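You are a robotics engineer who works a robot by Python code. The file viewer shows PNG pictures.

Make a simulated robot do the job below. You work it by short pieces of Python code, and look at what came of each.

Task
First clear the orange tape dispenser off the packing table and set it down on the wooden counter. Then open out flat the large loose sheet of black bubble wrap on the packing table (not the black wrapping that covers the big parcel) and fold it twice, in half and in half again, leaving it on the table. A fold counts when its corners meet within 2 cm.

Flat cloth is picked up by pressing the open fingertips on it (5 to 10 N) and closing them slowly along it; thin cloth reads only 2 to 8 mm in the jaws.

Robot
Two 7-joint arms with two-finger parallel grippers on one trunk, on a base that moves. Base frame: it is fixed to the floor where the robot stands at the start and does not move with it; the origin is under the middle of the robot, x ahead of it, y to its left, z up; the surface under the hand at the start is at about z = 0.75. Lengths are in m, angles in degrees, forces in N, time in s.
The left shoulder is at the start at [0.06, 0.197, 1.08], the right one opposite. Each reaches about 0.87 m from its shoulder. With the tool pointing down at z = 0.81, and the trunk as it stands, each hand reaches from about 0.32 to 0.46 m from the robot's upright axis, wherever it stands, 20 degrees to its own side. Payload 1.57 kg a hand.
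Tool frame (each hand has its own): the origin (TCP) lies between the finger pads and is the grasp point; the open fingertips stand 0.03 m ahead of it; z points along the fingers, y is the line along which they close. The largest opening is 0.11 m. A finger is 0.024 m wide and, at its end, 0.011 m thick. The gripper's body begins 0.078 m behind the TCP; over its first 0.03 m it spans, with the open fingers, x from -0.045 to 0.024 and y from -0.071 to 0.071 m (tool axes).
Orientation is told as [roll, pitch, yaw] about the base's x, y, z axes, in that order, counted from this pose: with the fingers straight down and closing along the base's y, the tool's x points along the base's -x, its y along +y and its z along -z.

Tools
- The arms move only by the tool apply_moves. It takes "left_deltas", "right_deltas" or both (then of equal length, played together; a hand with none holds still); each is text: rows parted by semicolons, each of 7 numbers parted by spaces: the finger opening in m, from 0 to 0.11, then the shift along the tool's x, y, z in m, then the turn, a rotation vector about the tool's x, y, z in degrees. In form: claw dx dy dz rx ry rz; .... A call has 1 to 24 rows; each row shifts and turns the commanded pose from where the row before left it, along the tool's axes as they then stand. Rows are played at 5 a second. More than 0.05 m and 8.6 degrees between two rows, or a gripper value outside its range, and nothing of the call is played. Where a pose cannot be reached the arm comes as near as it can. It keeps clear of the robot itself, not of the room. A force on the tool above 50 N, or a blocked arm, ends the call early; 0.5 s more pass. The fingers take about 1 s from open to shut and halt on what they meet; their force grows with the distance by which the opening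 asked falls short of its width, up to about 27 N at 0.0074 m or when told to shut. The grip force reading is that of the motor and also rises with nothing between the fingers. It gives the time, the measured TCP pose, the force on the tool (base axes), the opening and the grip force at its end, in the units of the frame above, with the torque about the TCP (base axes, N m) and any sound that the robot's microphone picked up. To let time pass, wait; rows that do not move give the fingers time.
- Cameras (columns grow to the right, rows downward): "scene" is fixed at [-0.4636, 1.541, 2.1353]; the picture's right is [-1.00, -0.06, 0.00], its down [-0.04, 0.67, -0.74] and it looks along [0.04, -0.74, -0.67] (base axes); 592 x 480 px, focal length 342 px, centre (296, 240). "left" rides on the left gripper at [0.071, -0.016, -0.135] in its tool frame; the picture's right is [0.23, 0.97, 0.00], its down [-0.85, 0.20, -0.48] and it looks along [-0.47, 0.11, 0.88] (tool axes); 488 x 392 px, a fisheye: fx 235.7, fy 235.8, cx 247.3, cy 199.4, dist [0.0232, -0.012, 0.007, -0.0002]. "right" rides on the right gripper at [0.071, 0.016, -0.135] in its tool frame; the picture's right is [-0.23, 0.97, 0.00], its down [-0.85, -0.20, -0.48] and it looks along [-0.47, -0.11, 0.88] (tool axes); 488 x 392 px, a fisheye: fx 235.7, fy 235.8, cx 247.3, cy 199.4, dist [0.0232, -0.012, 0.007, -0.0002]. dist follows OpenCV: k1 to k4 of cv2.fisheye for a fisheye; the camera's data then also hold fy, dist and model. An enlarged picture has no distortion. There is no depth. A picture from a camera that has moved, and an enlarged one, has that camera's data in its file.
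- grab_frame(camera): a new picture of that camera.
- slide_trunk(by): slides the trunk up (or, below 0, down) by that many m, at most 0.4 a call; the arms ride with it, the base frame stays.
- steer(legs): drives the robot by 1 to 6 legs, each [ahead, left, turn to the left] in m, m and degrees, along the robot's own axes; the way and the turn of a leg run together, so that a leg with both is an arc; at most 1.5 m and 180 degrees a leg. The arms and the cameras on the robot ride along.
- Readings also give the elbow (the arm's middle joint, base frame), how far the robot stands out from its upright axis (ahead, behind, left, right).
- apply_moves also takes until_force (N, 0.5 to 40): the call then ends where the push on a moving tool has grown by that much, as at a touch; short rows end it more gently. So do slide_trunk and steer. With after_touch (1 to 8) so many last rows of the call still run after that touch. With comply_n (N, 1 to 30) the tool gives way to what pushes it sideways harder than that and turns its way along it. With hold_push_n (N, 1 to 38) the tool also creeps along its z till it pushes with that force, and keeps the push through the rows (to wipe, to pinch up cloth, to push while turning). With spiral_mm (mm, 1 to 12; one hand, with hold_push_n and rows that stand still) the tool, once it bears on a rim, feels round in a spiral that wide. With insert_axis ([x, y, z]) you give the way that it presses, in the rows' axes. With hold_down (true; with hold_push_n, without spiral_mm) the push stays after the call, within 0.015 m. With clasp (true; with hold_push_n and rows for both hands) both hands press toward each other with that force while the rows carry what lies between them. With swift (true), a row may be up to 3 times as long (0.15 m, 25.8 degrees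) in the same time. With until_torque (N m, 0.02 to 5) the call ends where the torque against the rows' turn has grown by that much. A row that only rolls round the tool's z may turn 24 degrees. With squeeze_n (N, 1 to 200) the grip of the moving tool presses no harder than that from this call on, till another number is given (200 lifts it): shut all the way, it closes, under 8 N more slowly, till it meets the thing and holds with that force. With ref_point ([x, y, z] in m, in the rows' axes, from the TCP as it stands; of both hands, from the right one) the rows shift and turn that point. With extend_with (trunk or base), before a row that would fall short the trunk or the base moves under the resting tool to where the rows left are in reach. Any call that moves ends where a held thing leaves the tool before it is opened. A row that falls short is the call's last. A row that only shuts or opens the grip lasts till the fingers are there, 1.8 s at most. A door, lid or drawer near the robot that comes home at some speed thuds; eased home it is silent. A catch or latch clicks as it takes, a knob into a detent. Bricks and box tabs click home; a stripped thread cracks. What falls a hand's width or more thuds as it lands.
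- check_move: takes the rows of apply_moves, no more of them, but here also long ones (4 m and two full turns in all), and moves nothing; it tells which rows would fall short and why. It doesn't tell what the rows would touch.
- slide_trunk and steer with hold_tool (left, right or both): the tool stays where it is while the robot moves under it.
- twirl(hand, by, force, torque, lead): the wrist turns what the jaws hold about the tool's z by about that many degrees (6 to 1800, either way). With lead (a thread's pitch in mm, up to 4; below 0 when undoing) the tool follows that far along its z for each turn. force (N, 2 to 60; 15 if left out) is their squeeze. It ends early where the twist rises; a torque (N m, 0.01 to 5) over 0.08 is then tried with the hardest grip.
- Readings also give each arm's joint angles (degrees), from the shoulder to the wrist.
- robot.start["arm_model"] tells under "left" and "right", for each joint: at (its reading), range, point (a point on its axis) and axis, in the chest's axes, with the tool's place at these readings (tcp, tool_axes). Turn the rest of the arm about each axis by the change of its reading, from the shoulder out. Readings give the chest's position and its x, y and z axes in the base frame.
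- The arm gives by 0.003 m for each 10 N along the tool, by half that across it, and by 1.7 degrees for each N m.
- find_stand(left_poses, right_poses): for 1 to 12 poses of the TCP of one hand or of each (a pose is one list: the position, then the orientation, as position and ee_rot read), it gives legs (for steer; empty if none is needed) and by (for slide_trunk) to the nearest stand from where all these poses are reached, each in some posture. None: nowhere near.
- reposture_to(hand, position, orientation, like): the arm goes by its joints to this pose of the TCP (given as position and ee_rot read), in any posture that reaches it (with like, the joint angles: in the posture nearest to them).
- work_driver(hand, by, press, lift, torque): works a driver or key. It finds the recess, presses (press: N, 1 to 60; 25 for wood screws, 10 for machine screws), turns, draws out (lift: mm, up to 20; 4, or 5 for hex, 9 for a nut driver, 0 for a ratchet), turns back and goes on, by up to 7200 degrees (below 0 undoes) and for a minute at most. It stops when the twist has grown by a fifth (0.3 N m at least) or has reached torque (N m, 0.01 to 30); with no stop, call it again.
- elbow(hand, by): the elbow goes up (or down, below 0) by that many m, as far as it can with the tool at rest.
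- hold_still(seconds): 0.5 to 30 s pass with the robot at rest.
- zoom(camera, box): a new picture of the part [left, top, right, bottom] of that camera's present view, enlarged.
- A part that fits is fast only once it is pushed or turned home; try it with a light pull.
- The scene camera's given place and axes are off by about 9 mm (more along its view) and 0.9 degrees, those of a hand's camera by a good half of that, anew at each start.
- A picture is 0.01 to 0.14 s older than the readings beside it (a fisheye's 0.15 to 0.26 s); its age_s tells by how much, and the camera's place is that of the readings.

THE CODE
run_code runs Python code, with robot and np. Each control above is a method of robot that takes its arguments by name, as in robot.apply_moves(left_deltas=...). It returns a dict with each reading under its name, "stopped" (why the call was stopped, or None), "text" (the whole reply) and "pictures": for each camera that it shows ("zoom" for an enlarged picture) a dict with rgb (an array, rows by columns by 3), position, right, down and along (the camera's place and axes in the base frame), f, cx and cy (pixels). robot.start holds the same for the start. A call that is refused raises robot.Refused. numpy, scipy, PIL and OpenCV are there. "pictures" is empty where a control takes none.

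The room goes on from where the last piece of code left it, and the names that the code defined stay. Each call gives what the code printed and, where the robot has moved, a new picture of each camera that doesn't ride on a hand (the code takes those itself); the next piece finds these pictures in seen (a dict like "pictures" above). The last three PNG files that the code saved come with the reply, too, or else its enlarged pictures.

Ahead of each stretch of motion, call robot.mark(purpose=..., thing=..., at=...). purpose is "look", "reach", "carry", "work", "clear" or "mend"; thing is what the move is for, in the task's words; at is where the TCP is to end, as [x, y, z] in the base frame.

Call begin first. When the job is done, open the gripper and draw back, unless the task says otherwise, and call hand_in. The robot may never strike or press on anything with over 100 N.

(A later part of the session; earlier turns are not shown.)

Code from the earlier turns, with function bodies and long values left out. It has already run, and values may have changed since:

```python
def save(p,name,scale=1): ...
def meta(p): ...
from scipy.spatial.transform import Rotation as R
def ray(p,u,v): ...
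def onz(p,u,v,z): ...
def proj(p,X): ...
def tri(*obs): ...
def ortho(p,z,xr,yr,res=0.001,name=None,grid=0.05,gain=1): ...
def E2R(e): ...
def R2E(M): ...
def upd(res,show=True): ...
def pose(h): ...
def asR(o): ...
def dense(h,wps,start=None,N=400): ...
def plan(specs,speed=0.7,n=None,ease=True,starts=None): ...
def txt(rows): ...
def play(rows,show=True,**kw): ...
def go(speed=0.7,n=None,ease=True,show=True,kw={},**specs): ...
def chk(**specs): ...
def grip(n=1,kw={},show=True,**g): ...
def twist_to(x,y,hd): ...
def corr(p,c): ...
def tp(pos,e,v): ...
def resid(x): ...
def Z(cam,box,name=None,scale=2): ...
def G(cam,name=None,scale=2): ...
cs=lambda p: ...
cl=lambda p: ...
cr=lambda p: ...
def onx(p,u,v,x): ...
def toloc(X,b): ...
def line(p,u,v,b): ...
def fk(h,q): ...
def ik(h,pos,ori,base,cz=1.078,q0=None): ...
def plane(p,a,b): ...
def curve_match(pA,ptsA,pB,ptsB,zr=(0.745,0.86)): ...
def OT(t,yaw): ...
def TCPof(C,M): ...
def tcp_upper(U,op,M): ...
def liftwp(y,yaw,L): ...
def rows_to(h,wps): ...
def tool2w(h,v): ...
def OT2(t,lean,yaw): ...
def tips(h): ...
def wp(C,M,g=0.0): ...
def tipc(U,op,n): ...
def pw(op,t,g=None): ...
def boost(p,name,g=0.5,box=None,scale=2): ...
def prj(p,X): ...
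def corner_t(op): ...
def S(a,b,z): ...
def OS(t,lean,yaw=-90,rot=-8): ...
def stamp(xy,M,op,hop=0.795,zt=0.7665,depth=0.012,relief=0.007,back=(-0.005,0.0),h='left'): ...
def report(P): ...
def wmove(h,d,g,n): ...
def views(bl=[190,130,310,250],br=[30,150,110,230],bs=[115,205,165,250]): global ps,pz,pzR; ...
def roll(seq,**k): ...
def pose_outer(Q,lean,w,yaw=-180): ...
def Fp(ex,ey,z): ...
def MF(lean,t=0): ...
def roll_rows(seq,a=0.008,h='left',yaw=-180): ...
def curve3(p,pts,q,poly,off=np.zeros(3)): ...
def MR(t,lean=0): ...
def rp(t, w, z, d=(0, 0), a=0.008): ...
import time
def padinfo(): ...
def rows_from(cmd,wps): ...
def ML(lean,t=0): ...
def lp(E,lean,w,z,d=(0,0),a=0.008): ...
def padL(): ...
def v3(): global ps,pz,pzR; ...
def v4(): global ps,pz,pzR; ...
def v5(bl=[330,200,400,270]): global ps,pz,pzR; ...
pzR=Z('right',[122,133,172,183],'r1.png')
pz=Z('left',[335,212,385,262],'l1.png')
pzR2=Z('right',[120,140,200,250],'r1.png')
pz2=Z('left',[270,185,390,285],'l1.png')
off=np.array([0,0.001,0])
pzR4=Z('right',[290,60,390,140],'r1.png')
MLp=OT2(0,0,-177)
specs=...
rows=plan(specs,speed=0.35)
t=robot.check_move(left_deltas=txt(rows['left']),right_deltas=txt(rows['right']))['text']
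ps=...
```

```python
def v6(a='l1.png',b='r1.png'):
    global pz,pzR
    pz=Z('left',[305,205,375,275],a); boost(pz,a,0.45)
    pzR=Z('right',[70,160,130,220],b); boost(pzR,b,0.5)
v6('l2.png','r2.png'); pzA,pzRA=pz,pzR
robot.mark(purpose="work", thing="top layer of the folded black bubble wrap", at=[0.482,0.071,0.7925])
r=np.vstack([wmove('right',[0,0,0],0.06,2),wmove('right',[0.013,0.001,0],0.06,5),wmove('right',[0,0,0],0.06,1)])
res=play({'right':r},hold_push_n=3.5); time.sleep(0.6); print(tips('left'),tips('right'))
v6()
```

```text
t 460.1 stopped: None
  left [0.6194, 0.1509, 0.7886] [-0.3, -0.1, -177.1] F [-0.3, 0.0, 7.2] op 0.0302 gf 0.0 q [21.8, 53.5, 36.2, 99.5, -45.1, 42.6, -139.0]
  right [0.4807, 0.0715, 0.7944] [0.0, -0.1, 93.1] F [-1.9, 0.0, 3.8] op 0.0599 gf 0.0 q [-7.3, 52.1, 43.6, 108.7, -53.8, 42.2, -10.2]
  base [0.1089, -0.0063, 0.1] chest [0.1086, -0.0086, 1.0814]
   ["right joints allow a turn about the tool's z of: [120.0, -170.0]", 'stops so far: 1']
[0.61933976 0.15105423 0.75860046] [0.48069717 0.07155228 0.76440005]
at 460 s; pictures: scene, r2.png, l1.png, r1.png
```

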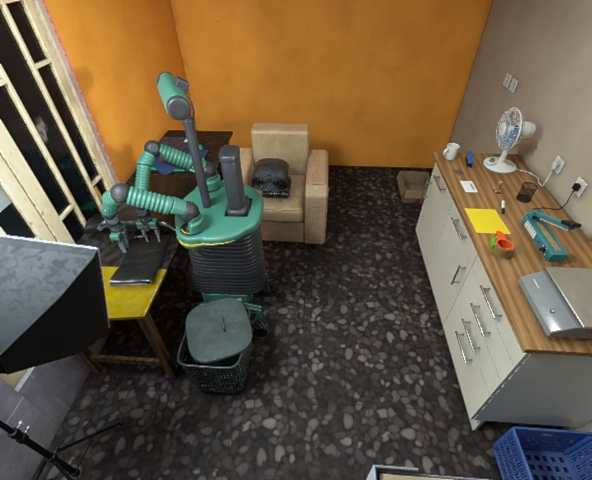

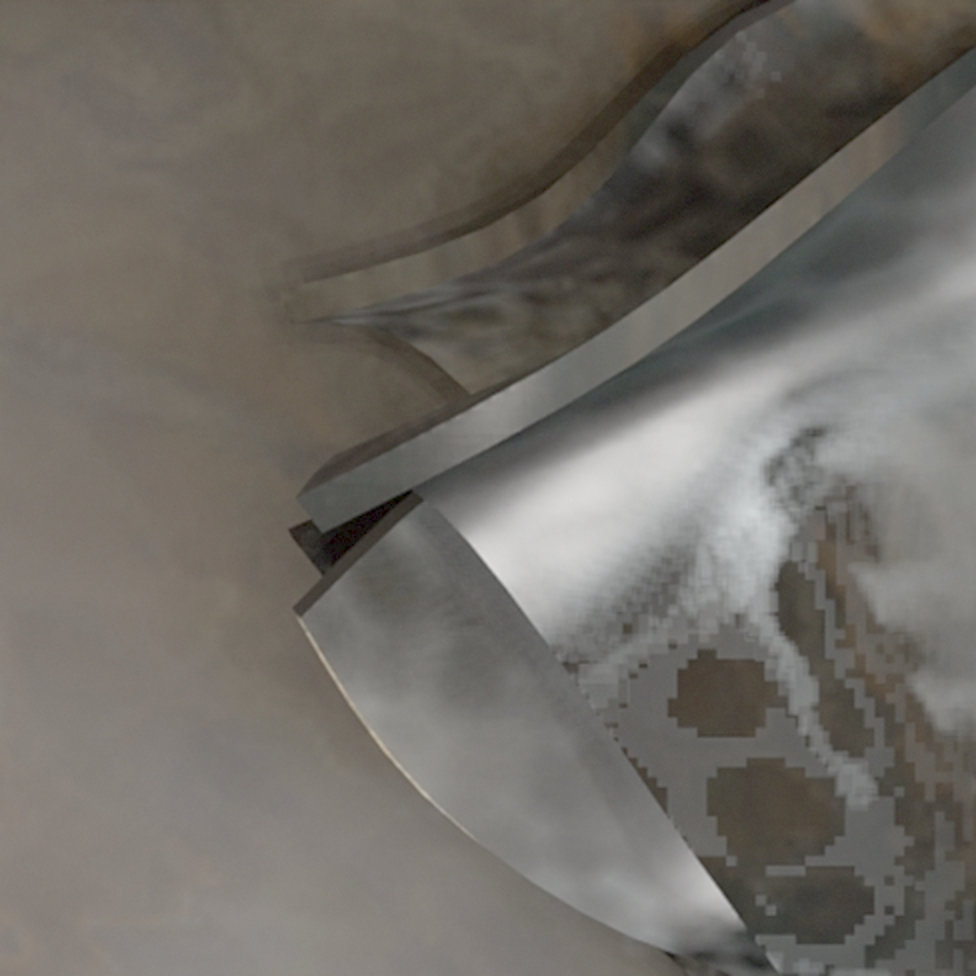

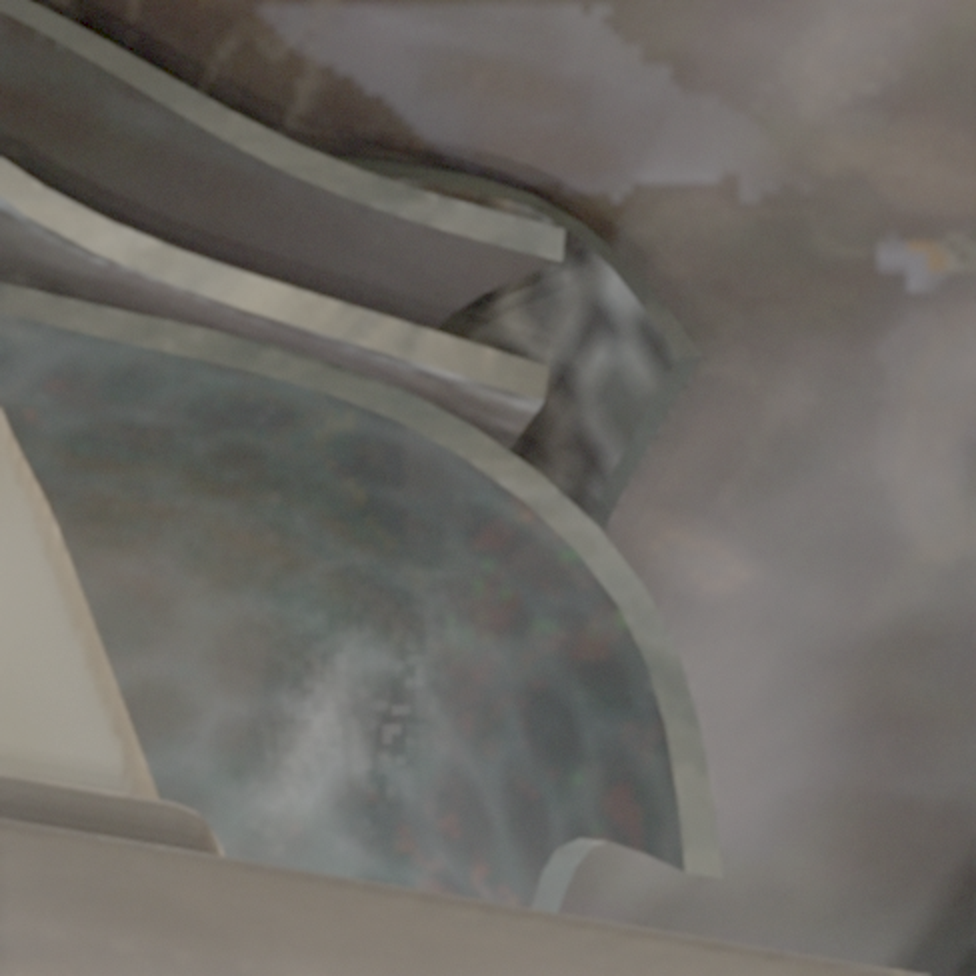

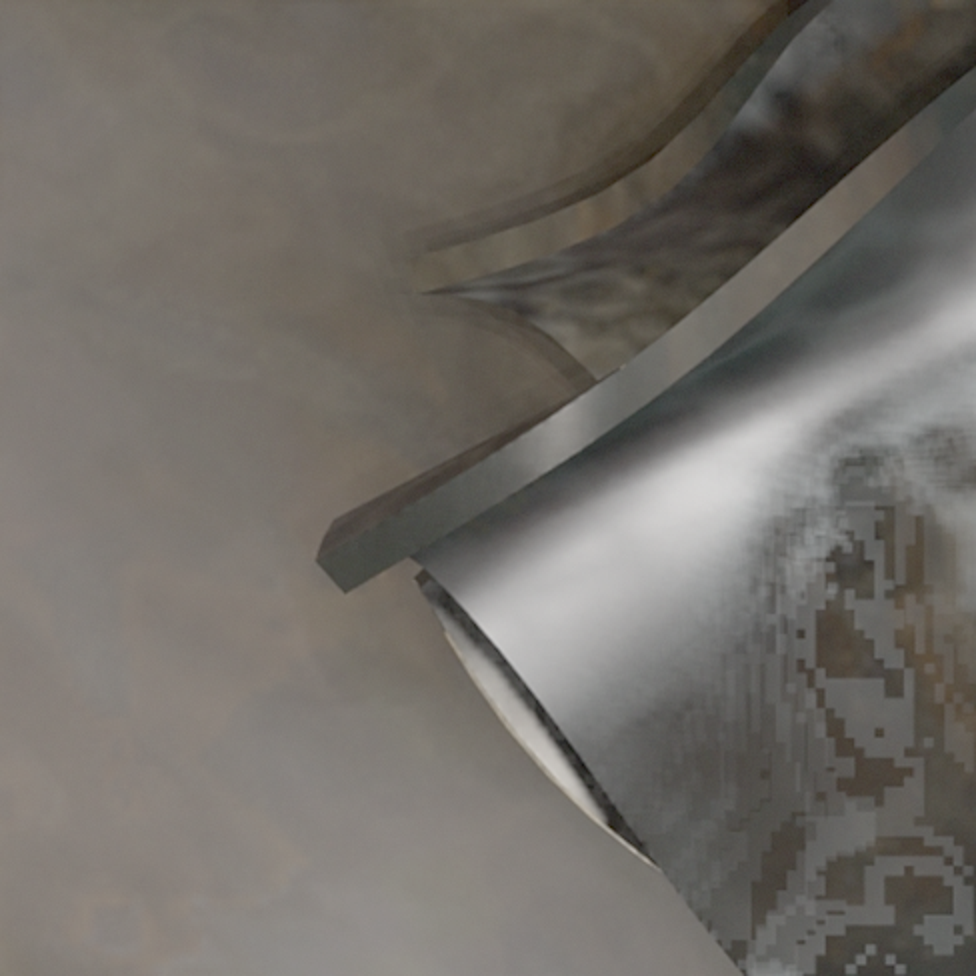

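```python
print('L4',tri((pz,703/2,873/2),(pzR,332/2,577/2)))
print('L3',tri((pz,547/2,383/2),(pzR,420/2,577/2)))
print('L1',tri((pz,690/2,358/2),(pzR,395/2,275/2)), np.round(onz(pz,690/2,358/2,0.766),4))
for z in (0.764,0.768,0.772,0.776): print(z,'L2',np.round(onz(pz,564/2,245/2,z),4),'L3',np.round(onz(pz,547/2,383/2,z),4))
from PIL import Image
im=Image.open('l2.png'); im.save('l3.png')
curve3(pz,[(620,615),(560,540),(480,475),(380,422),(260,375),(120,340),(10,318)],pzR,[(380,560),(412,558),(460,595),(520,670),(580,750),(660,865),(740,965),(800,1050)],off=np.array([0,0.002,0]))
```

```text
L4 (array([0.5939, 0.0504, 0.8016]), [0.0007, 0.0007])
L3 (array([0.6119, 0.0601, 0.7777]), [0.0008, 0.0008])
L1 (array([0.6107, 0.0424, 0.7667]), [0.0002, 0.0002]) [0.6104 0.0416 0.766 ]
0.764 L2 [0.6158 0.0537 0.764 ] L3 [0.6044 0.049  0.764 ]
0.768 L2 [0.6178 0.0566 0.768 ] L3 [0.6067 0.052  0.768 ]
0.772 L2 [0.6198 0.0595 0.772 ] L3 [0.609  0.0551 0.772 ]
0.776 L2 [0.6218 0.0625 0.776 ] L3 [0.6113 0.0581 0.776 ]
(620, 615) [0.6024 0.0544 0.788 ] 1.5
(560, 540) [0.6043 0.0579 0.7837] 0.8
(480, 475) [0.6059 0.0633 0.7807] 0.6
(380, 422) [0.6069 0.0704 0.7787] 1.6
(260, 375) [0.6075 0.0792 0.7775] 0.2
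(120, 340) [0.6072 0.089  0.7767] 1.6
(10, 318) [0.6067 0.0967 0.7765] 1.4
at 460 s; pictures: l3.png
```

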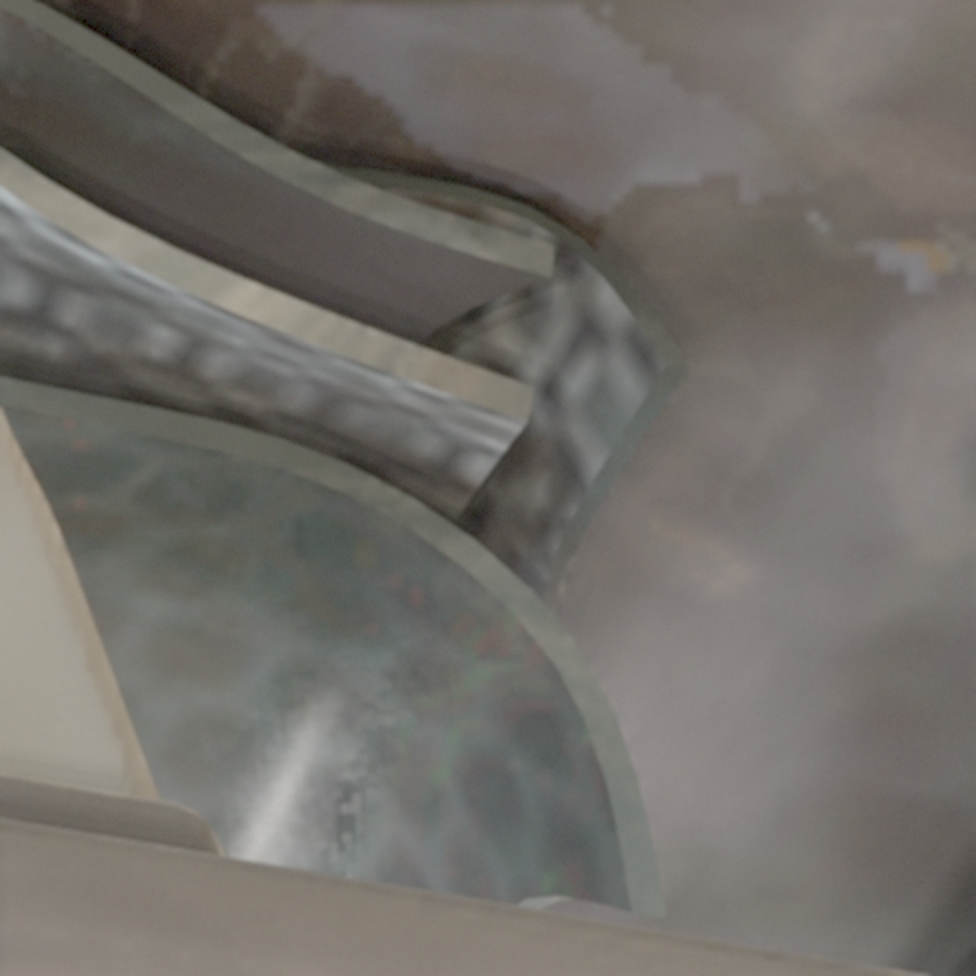

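```python
robot.mark(purpose="clear", thing="folded black bubble wrap", at=[0.49,0.065,0.85])
pR=tips('right'); pL=tips('left')
WR=[wp(pR+[0,0,0.008],MR(0),0.06),wp(pR+[0,0,0.022],MR(0),0.06),wp(pR+[0.002,-0.002,0.04],MR(0),0.06),wp([0.488,0.064,0.817],MR(0),0.06),wp([0.49,0.062,0.821],MR(0),0.06),wp([0.49,0.062,0.821],MR(0),0.06),wp([0.49,0.062,0.821],MR(0),0.06),wp([0.49,0.062,0.821],MR(0),0.06)]
WL=[wp(pL,MLp,0.03),wp(pL,MLp,0.03),wp(pL+[0,0,0.003],MLp,0.03),wp(pL+[0.002,0,0.014],MLp,0.03),wp(pL+[0.010,0.004,0.030],OT2(-1,0,-177),0.03),wp([0.645,0.172,0.803],OT2(-3,0,-177.5),0.03),wp([0.656,0.188,0.811],OT2(-4.5,0,-178),0.03),wp([0.66,0.195,0.814],OT2(-5,0,-178),0.03)]
rows={'left':rows_to('left',WL),'right':rows_to('right',WR)}
t=robot.check_move(left_deltas=txt(rows['left']),right_deltas=txt(rows['right']))['text']; print(t[:400])
if t.startswith('every'):
    res=play(rows); time.sleep(0.8); print(tips('left'),tips('right'))
    def box(cam,X,half=25):
        p=robot.grab_frame(camera=cam)['pictures'][cam]
        d=np.array(X)-np.array(p['position']); x,y,z=d@np.array(p['right']),d@np.array(p['down']),d@np.array(p['along'])
        rr=np.hypot(x,y); th=np.arctan2(rr,z); thd=th*(1+0.0232*th**2-0.012*th**4+0.007*th**6-0.0002*th**8)
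        u,v=247.3+235.7*thd*x/rr,199.4+235.8*thd*y/rr
        return [int(u-half),int(v-half),int(u+half),int(v+half)]
    def v7(X=(0.604,0.05,0.777),half=26):
        global pz,pzR
        pz=Z('left',box('left',X,half),'l1.png'); boost(pz,'l1.png',0.5)
        pzR=Z('right',box('right',X,half),'r1.png'); boost(pzR,'r1.png',0.5)
    v7()
    ps=Z('scene',[128,224,146,242],'s1.png'); boost(ps,'s1.png',0.6)
```

```text
every row is in reach
t 462.2 stopped: None
  left [0.661, 0.1945, 0.8416] [0.1, -4.8, -177.8] F [-0.5, -0.4, 0.5] op 0.0302 gf 0.1 q [26.7, 55.7, 41.1, 83.3, -38.2, 60.4, -154.3]
  right [0.4916, 0.0614, 0.8498] [-0.1, -0.2, 93.1] F [0.6, -0.5, 0.5] op 0.0599 gf 0.2 q [-1.4, 45.5, 49.5, 109.1, -46.9, 47.9, -16.8]
  base [0.1089, -0.0063, 0.1] chest [0.1105, -0.0087, 1.0811]
   ["left joints allow a turn about the tool's z of: [30.0, -360.0]", "right joints allow a turn about the tool's z of: [150.0, -170.0]", 'stops so far: 1']
[0.65849353 0.19435131 0.81170526] [0.49164662 0.0615074  0.81980023]
at 462 s; pictures: scene, l1.png, r1.png, s1.png
```

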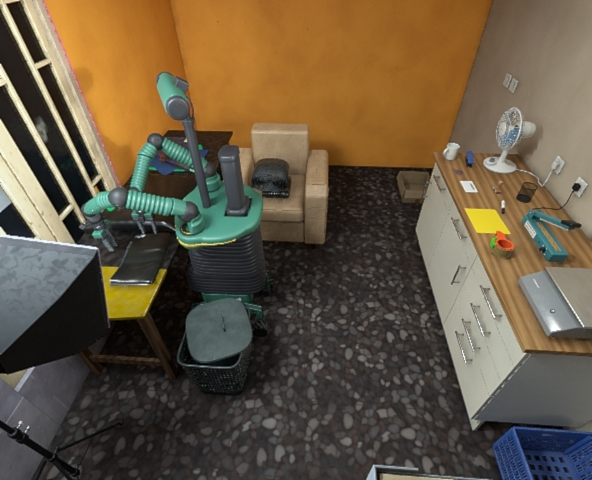

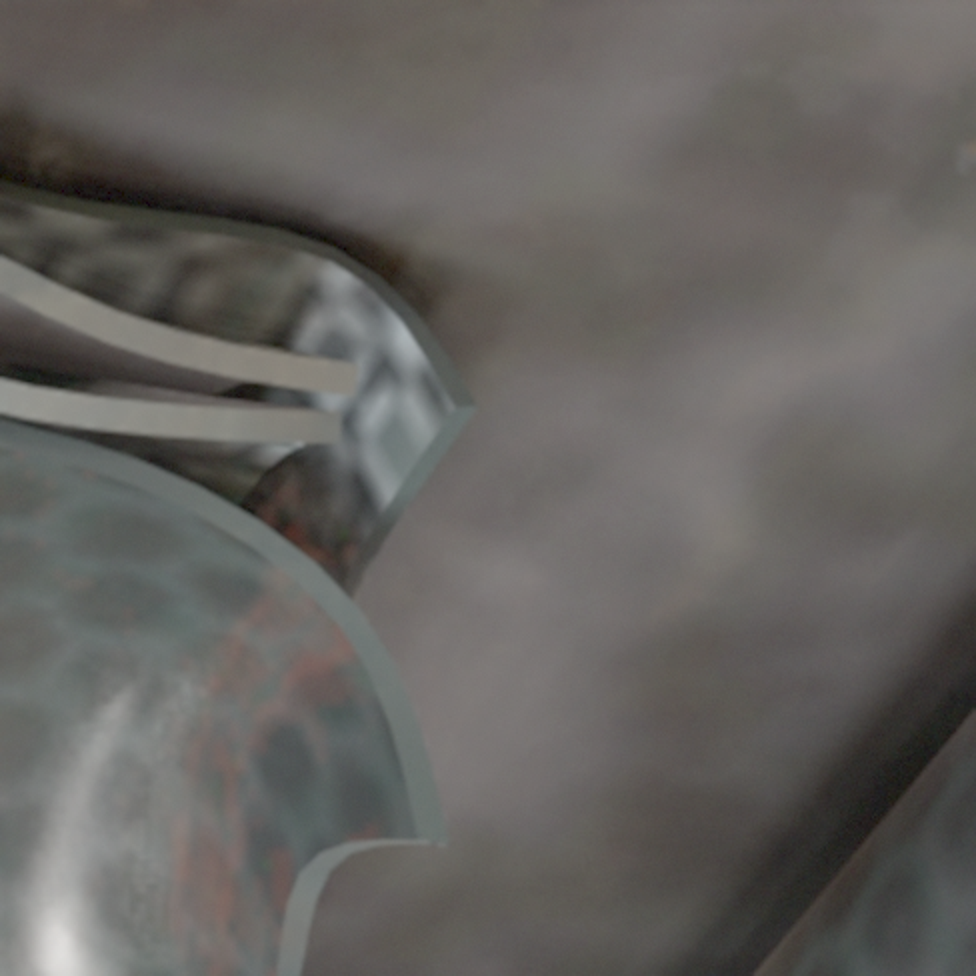

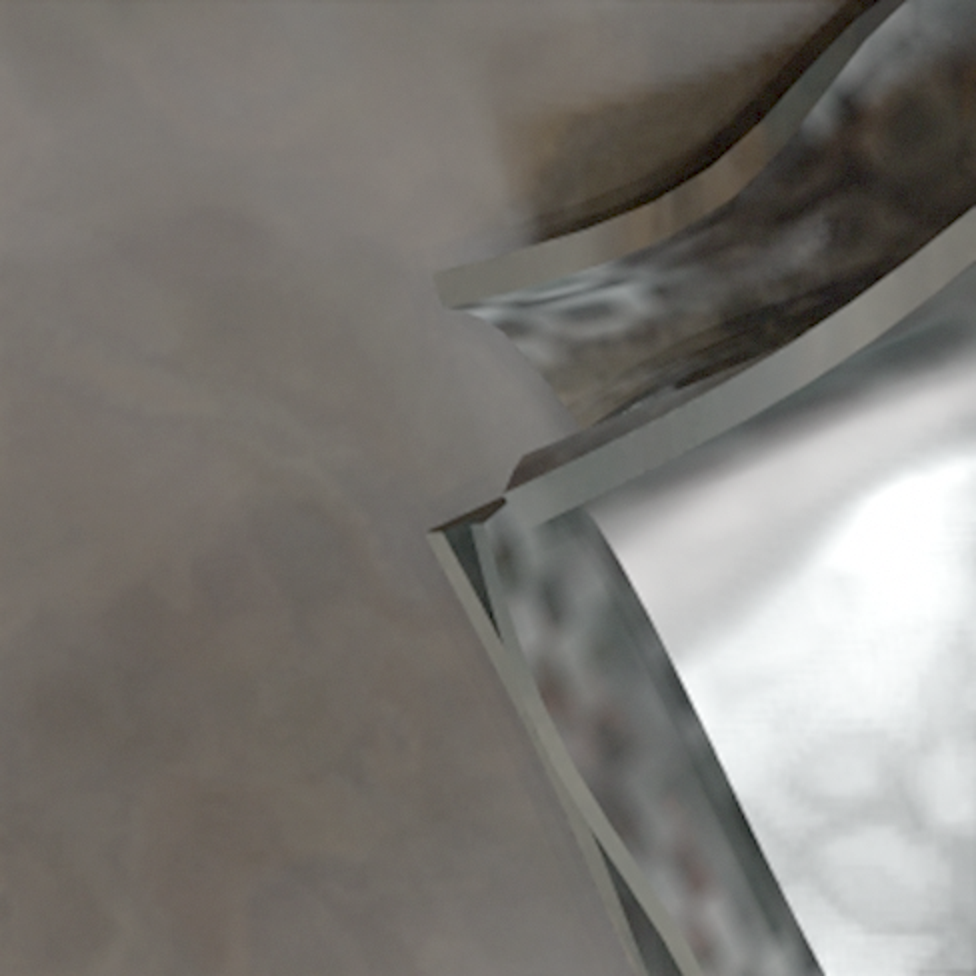

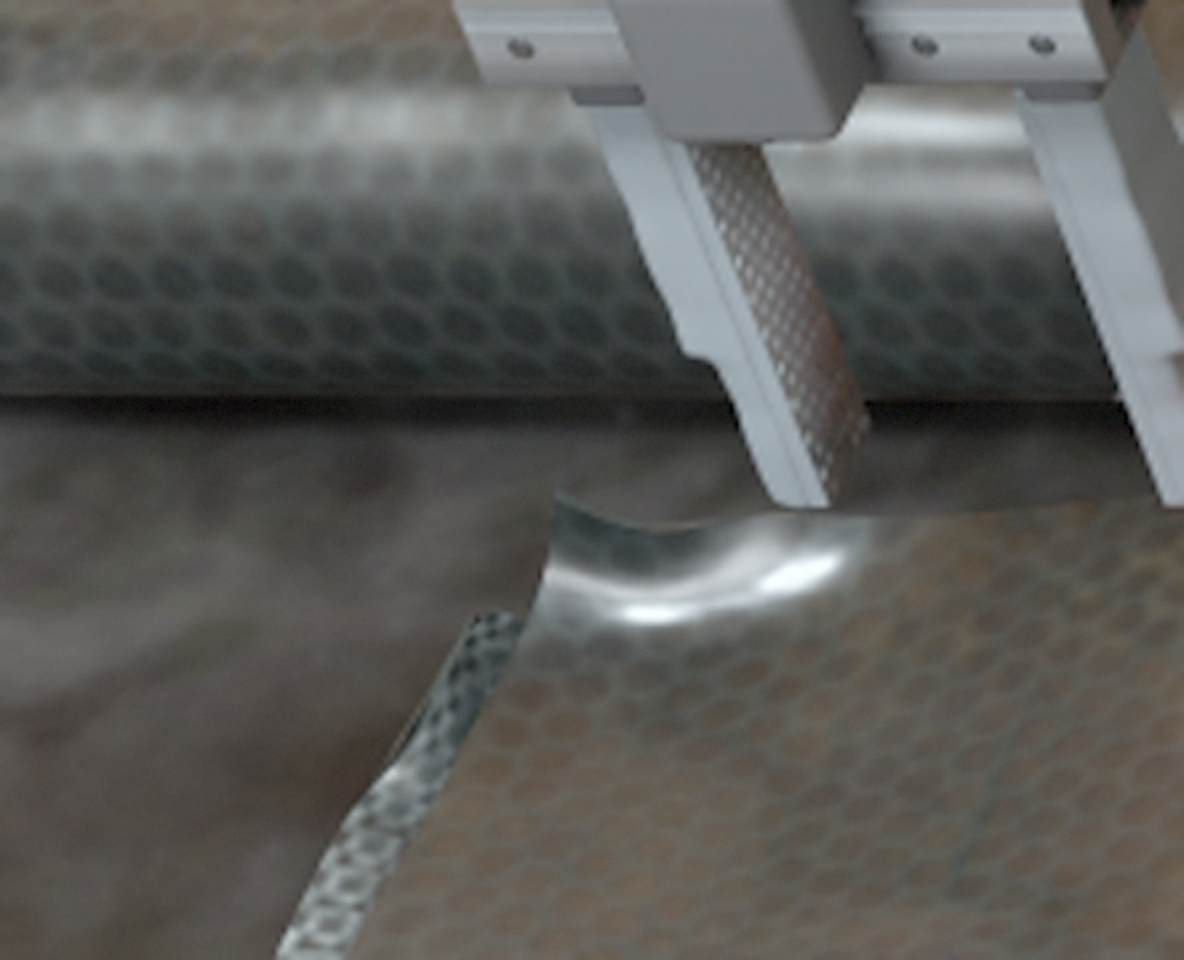

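```python
O={'L1':((465,406),(442,290)),'L2':((357,377),(436,531)),'L3':((340,426),(479,524)),'L4':((431,841),(516,511))}
P={}
for k,(a,b) in O.items():
    X,e=tri((pz,a[0]/2,a[1]/2),(pzR,b[0]/2,b[1]/2)); P[k]=X; print(k,X,e)
report(P)
curve3(pz,[(400,780),(375,700),(335,620),(280,565),(200,510),(110,468),(20,440)],pzR,[(530,528),(560,505),(585,508),(625,575),(680,690),(750,825),(822,970),(880,1100)],off=np.array([0,0.001,0]))
```

```text
L1 [0.6094 0.0428 0.7663] [0.0006, 0.0006]
L2 [0.6136 0.0569 0.772 ] [0.0007, 0.0007]
L3 [0.6098 0.0566 0.7732] [0.0006, 0.0006]
L4 [0.5924 0.0494 0.7969] [0.0006, 0.0006]
{'L1': [0.6094, 0.0428, 0.7663], 'L2': [0.6136, 0.0569, 0.772], 'L3': [0.6098, 0.0566, 0.7732], 'L4': [0.5924, 0.0494, 0.7969]}
L1 L2 [-0.4 -1.4 -0.6] plane 1.47  3D 1.58
L1 L3 [-0.  -1.4 -0.7] plane 1.38  3D 1.54
L1 L4 [ 1.7 -0.7 -3.1] plane 1.82  3D 3.56
L2 L3 [ 0.4  0.  -0.1] plane 0.38  3D 0.40
L2 L4 [ 2.1  0.8 -2.5] plane 2.25  3D 3.36
L3 L4 [ 1.7  0.7 -2.4] plane 1.88  3D 3.03
(400, 780) [0.5943 0.0511 0.793 ] 10.5
(375, 700) [0.5973 0.0528 0.7882] 7.1
(335, 620) [0.5984 0.0539 0.7815] 0.2
(280, 565) [0.5991 0.0572 0.7772] 2.6
(200, 510) [0.6005 0.0636 0.7745] 1.6
(110, 468) [0.6012 0.0708 0.7727] 0.7
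(20, 440) [0.6012 0.078  0.7717] 1.2
at 462 s; pictures: none, as the robot has not moved
```

```python
pzB,pzRB=pz,pzR
res=robot.hold_still(seconds=4); upd(res,False)
v7()
import cv2
for a,b,n in ((pzB,pz,'left'),(pzRB,pzR,'right')):
    print(n,np.round(np.array(a['position'])-np.array(b['position']),5))
```

```text
left [0.0002 0.0002 0.0001]
right [ 0.     -0.0001  0.0001]
at 466 s; pictures: scene, l1.png, r1.png
```

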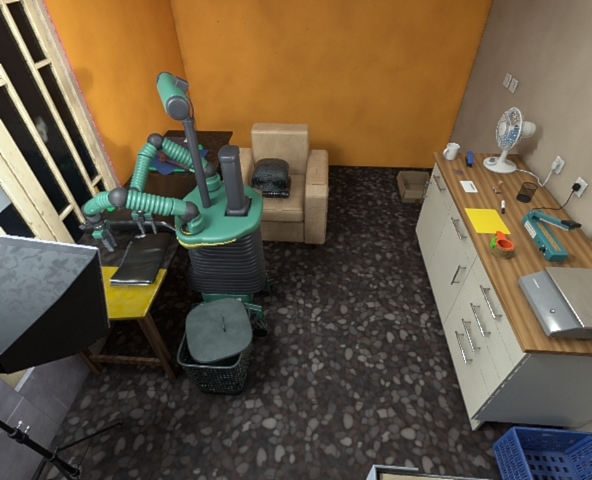

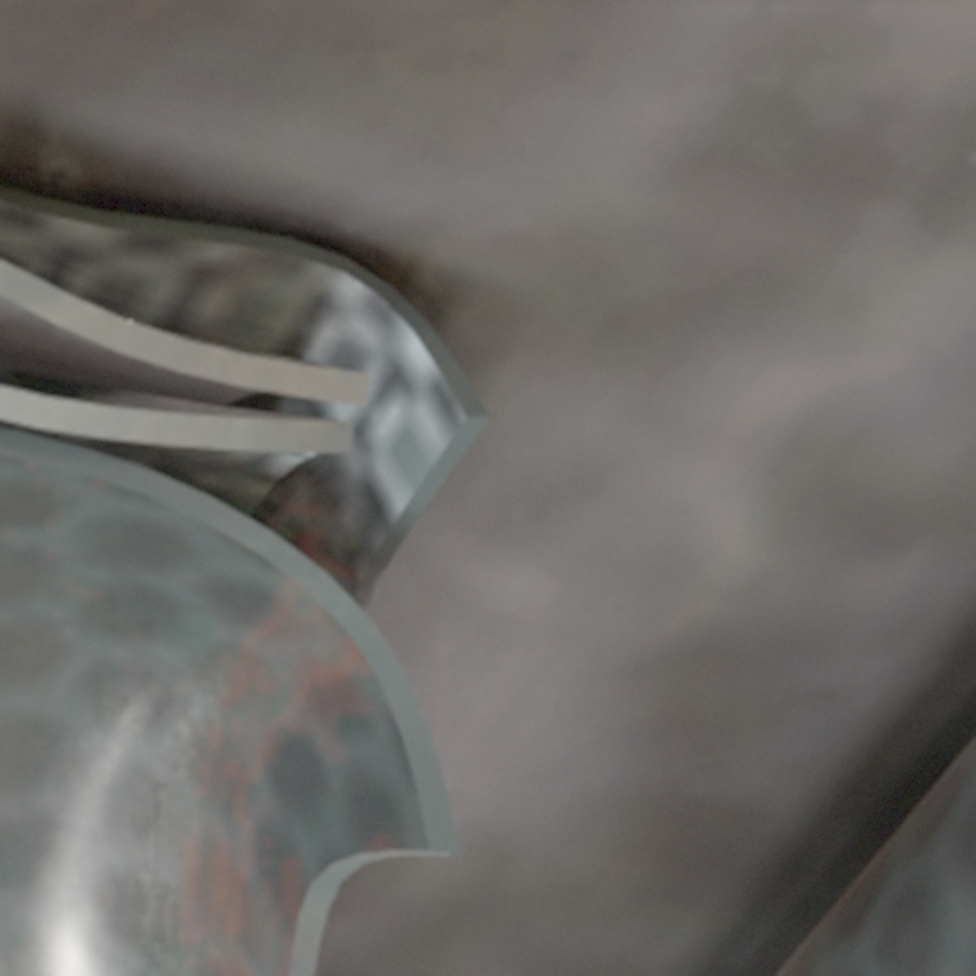

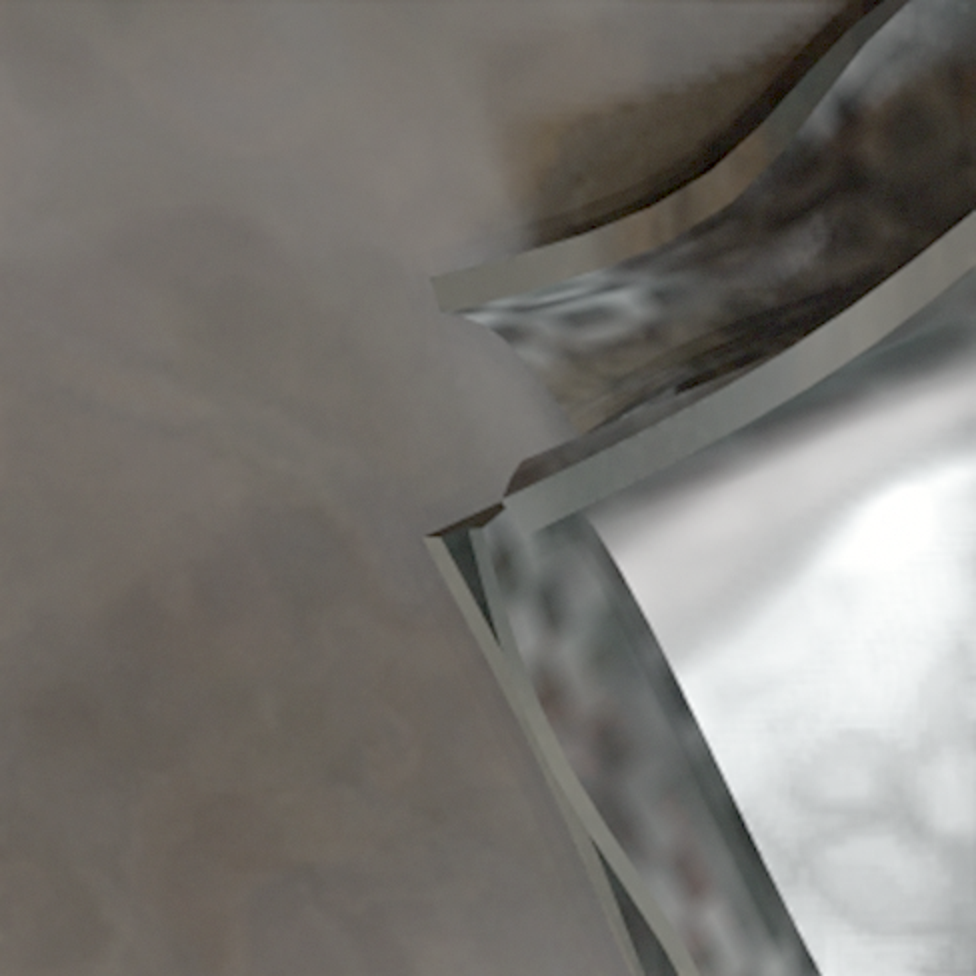

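```python
pzR2=Z('right',[125,85,265,200],'r1.png'); boost(pzR2,'r1.png',0.55)
ps=Z('scene',[133,222,163,244],'s1.png'); boost(ps,'s1.png',0.5)
pz2=Z('left',[330,225,400,295],'l1.png'); boost(pz2,'l1.png',0.5)
```

```text
at 466 s; pictures: r1.png, s1.png, l1.png
```

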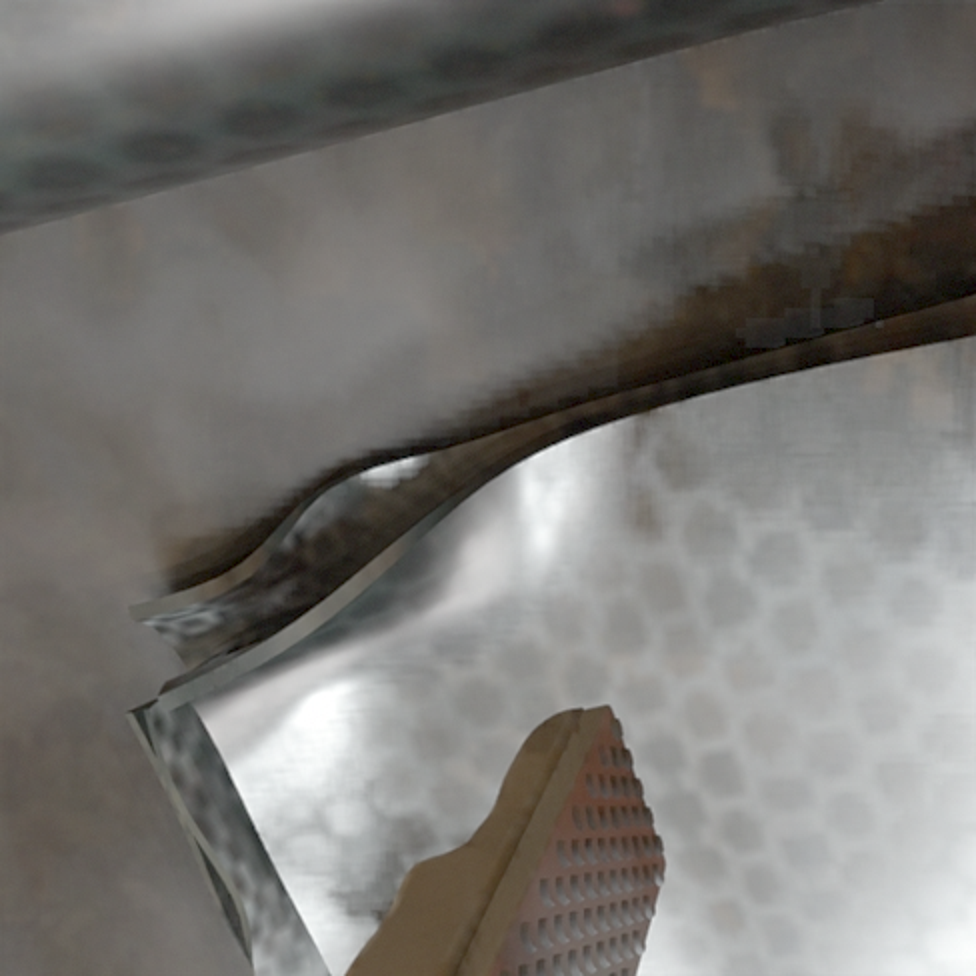

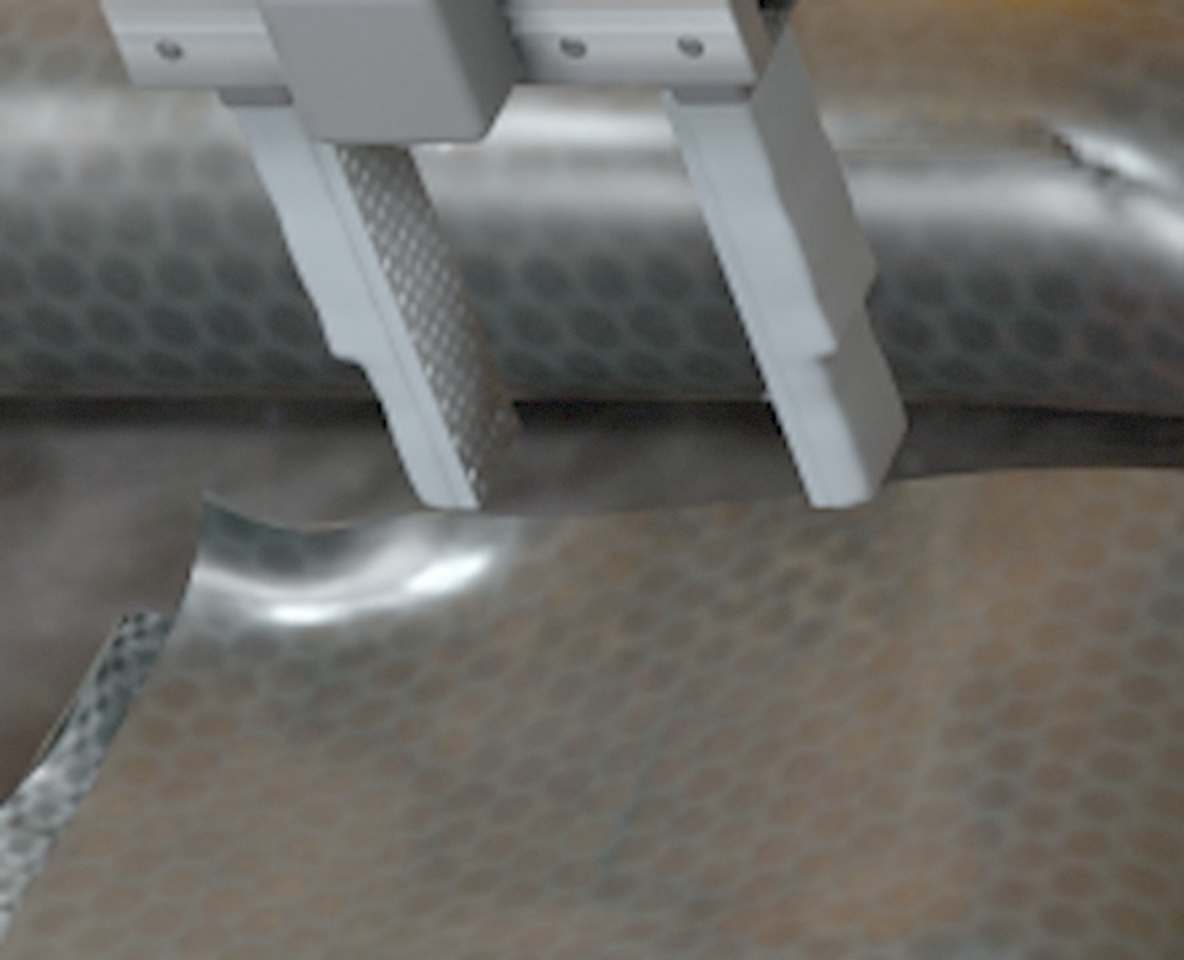

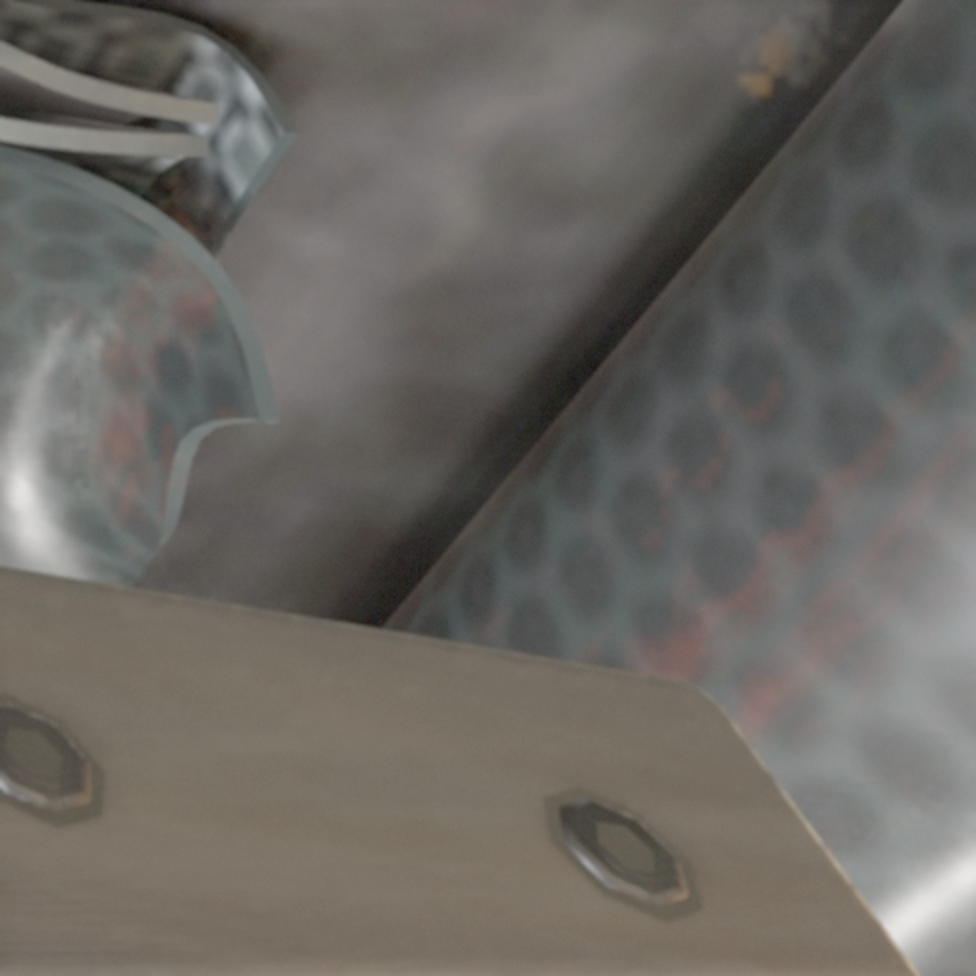

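```python
tipX=np.array([0.5924,0.0494,0.7969])
print(prj(ps,tipX),prj(pzR2,tipX),prj(pz2,tipX))
du=np.array(prj(ps,tipX))-np.array([207,497])
poly=np.array([(190,487),(207,497),(235,512),(270,525),(305,531),(350,526),(400,516),(450,511),(520,516),(600,515),(700,506),(790,496),(900,478),(1000,469),(1100,466),(1184,467)],float)+du
pts=[(165,702),(215,680),(270,648),(320,614),(370,572),(420,530),(470,492),(520,460),(580,432),(650,408),(750,382),(850,362),(970,336)]
curve3(pzR2,pts,ps,poly.tolist())
print('with left cam')
curve3(pzR2,pts[:8],pz2,[(290,422),(268,421),(230,422),(200,432),(184,455),(177,490),(171,525),(158,552),(135,585),(110,620)],off=np.array([0,-0.001,0]))
```

```text
(np.float64(206.0), np.float64(501.0)) (np.float64(158.0), np.float64(699.0)) (np.float64(256.0), np.float64(417.0))
(165, 702) [0.5916 0.0499 0.797 ] 0.6
(215, 680) [0.5858 0.0494 0.7922] 0.8
(270, 648) [0.5785 0.0474 0.7875] 0.8
(320, 614) [0.5699 0.0442 0.7862] 0.8
(370, 572) [0.5608 0.0397 0.7852] 0.7
(420, 530) [0.5526 0.0357 0.7827] 0.5
(470, 492) [0.5449 0.0324 0.7792] 0.6
(520, 460) [0.5369 0.0297 0.7772] 0.6
(580, 432) [0.5275 0.0276 0.7762] 0.0
(650, 408) [0.5166 0.0261 0.7767] 0.6
(750, 382) [0.5016 0.025  0.7782] 0.5
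(850, 362) [0.4872 0.0245 0.781 ] 0.9
(970, 336) [0.4707 0.0238 0.784 ] 0.2
with left cam
(165, 702) [0.5917 0.0495 0.7967] 0.8
(215, 680) [0.5858 0.0489 0.7922] 0.5
(270, 648) [0.578  0.0467 0.7885] 0.4
(320, 614) [0.5692 0.0433 0.7877] 0.4
(370, 572) [0.5606 0.0391 0.7857] 0.2
(420, 530) [0.5527 0.0352 0.7825] 0.9
(470, 492) [0.545 0.032 0.779] 0.8
(520, 460) [0.5371 0.0293 0.7765] 0.4
at 466 s; pictures: none, as the robot has not moved
```

```python
pl=G('left','l0.png')
pz2=Z('left',box('left',(0.59,0.42,0.77),30),'l1.png'); boost(pz2,'l1.png',0.6)
ps=Z('scene',[106,274,126,292],'s1.png'); boost(ps,'s1.png',0.7)
```

```text
at 466 s; pictures: l0.png, l1.png, s1.png
```

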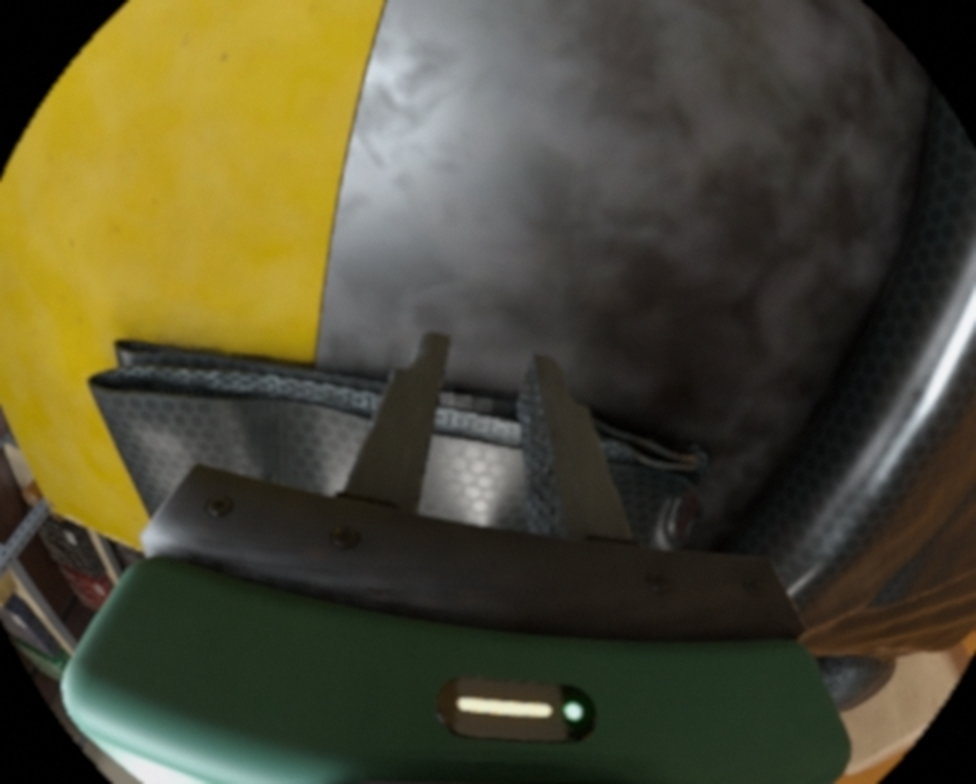

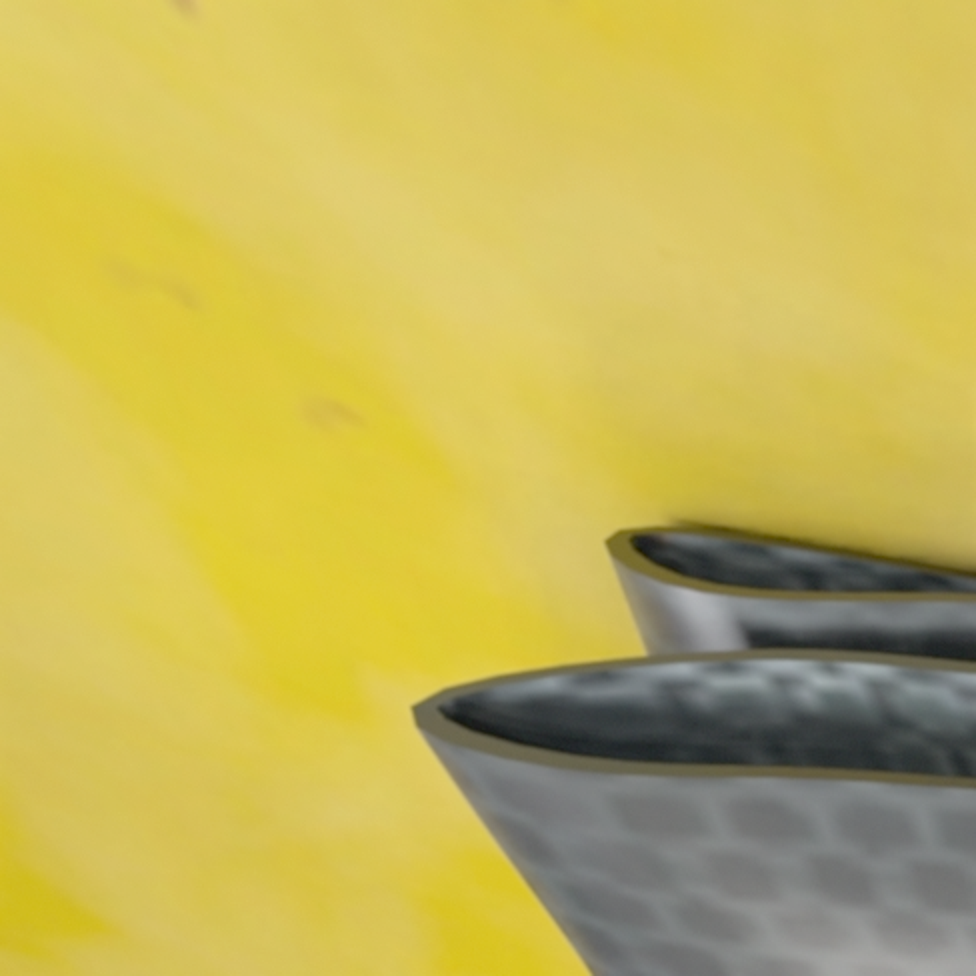

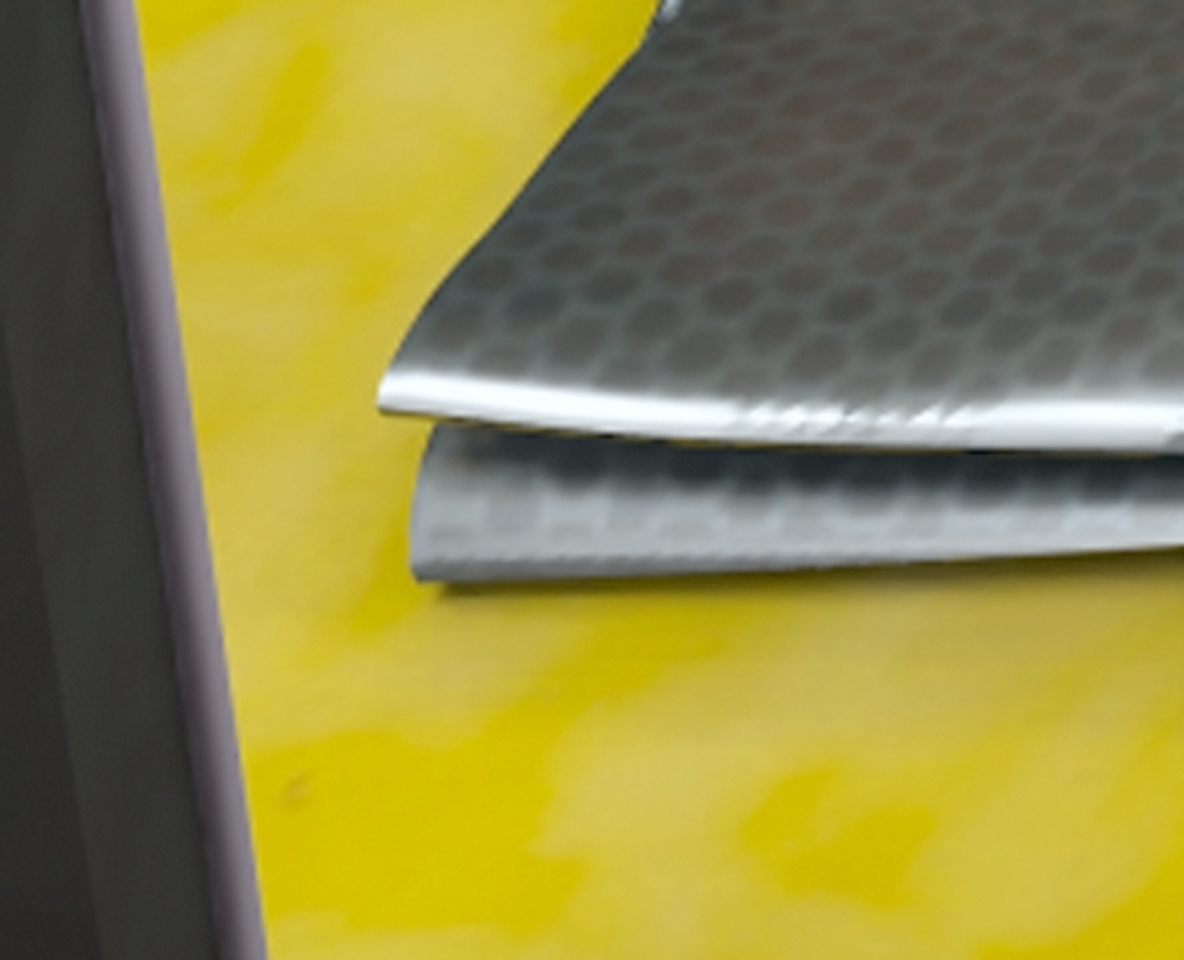

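```python
a=tri((pz2,425/2,713/2),(ps,380/2,405/2)); b=tri((pz2,617/2,543/2),(ps,415/2,572/2))
print(a,b); report({'top':a[0],'bottom':b[0]})
```

```text
(array([0.5848, 0.4155, 0.7914]), [0.0015, 0.0015]) (array([0.5899, 0.4211, 0.756 ]), [0.0014, 0.0014])
{'top': [0.5848, 0.4155, 0.7914], 'bottom': [0.5899, 0.4211, 0.756]}
top bottom [-0.5 -0.6  3.5] plane 0.76  3D 3.62
at 466 s; pictures: none, as the robot has not moved
```

```python
pz=Z('left',box('left',(0.602,0.052,0.781),20),'l1.png'); boost(pz,'l1.png',0.5)
pzR=Z('right',box('right',(0.604,0.05,0.778),20),'r1.png'); boost(pzR,'r1.png',0.5)
for k,X in P.items(): print(k,prj(pz,X),prj(pzR,X))
```

```text
L1 (np.float64(490.0), np.float64(366.0)) (np.float64(431.0), np.float64(260.0))
L2 (np.float64(373.0), np.float64(335.0)) (np.float64(423.0), np.float64(517.0))
L3 (np.float64(356.0), np.float64(387.0)) (np.float64(469.0), np.float64(510.0))
L4 (np.float64(454.0), np.float64(831.0)) (np.float64(510.0), np.float64(496.0))
at 466 s; pictures: l1.png, r1.png
```

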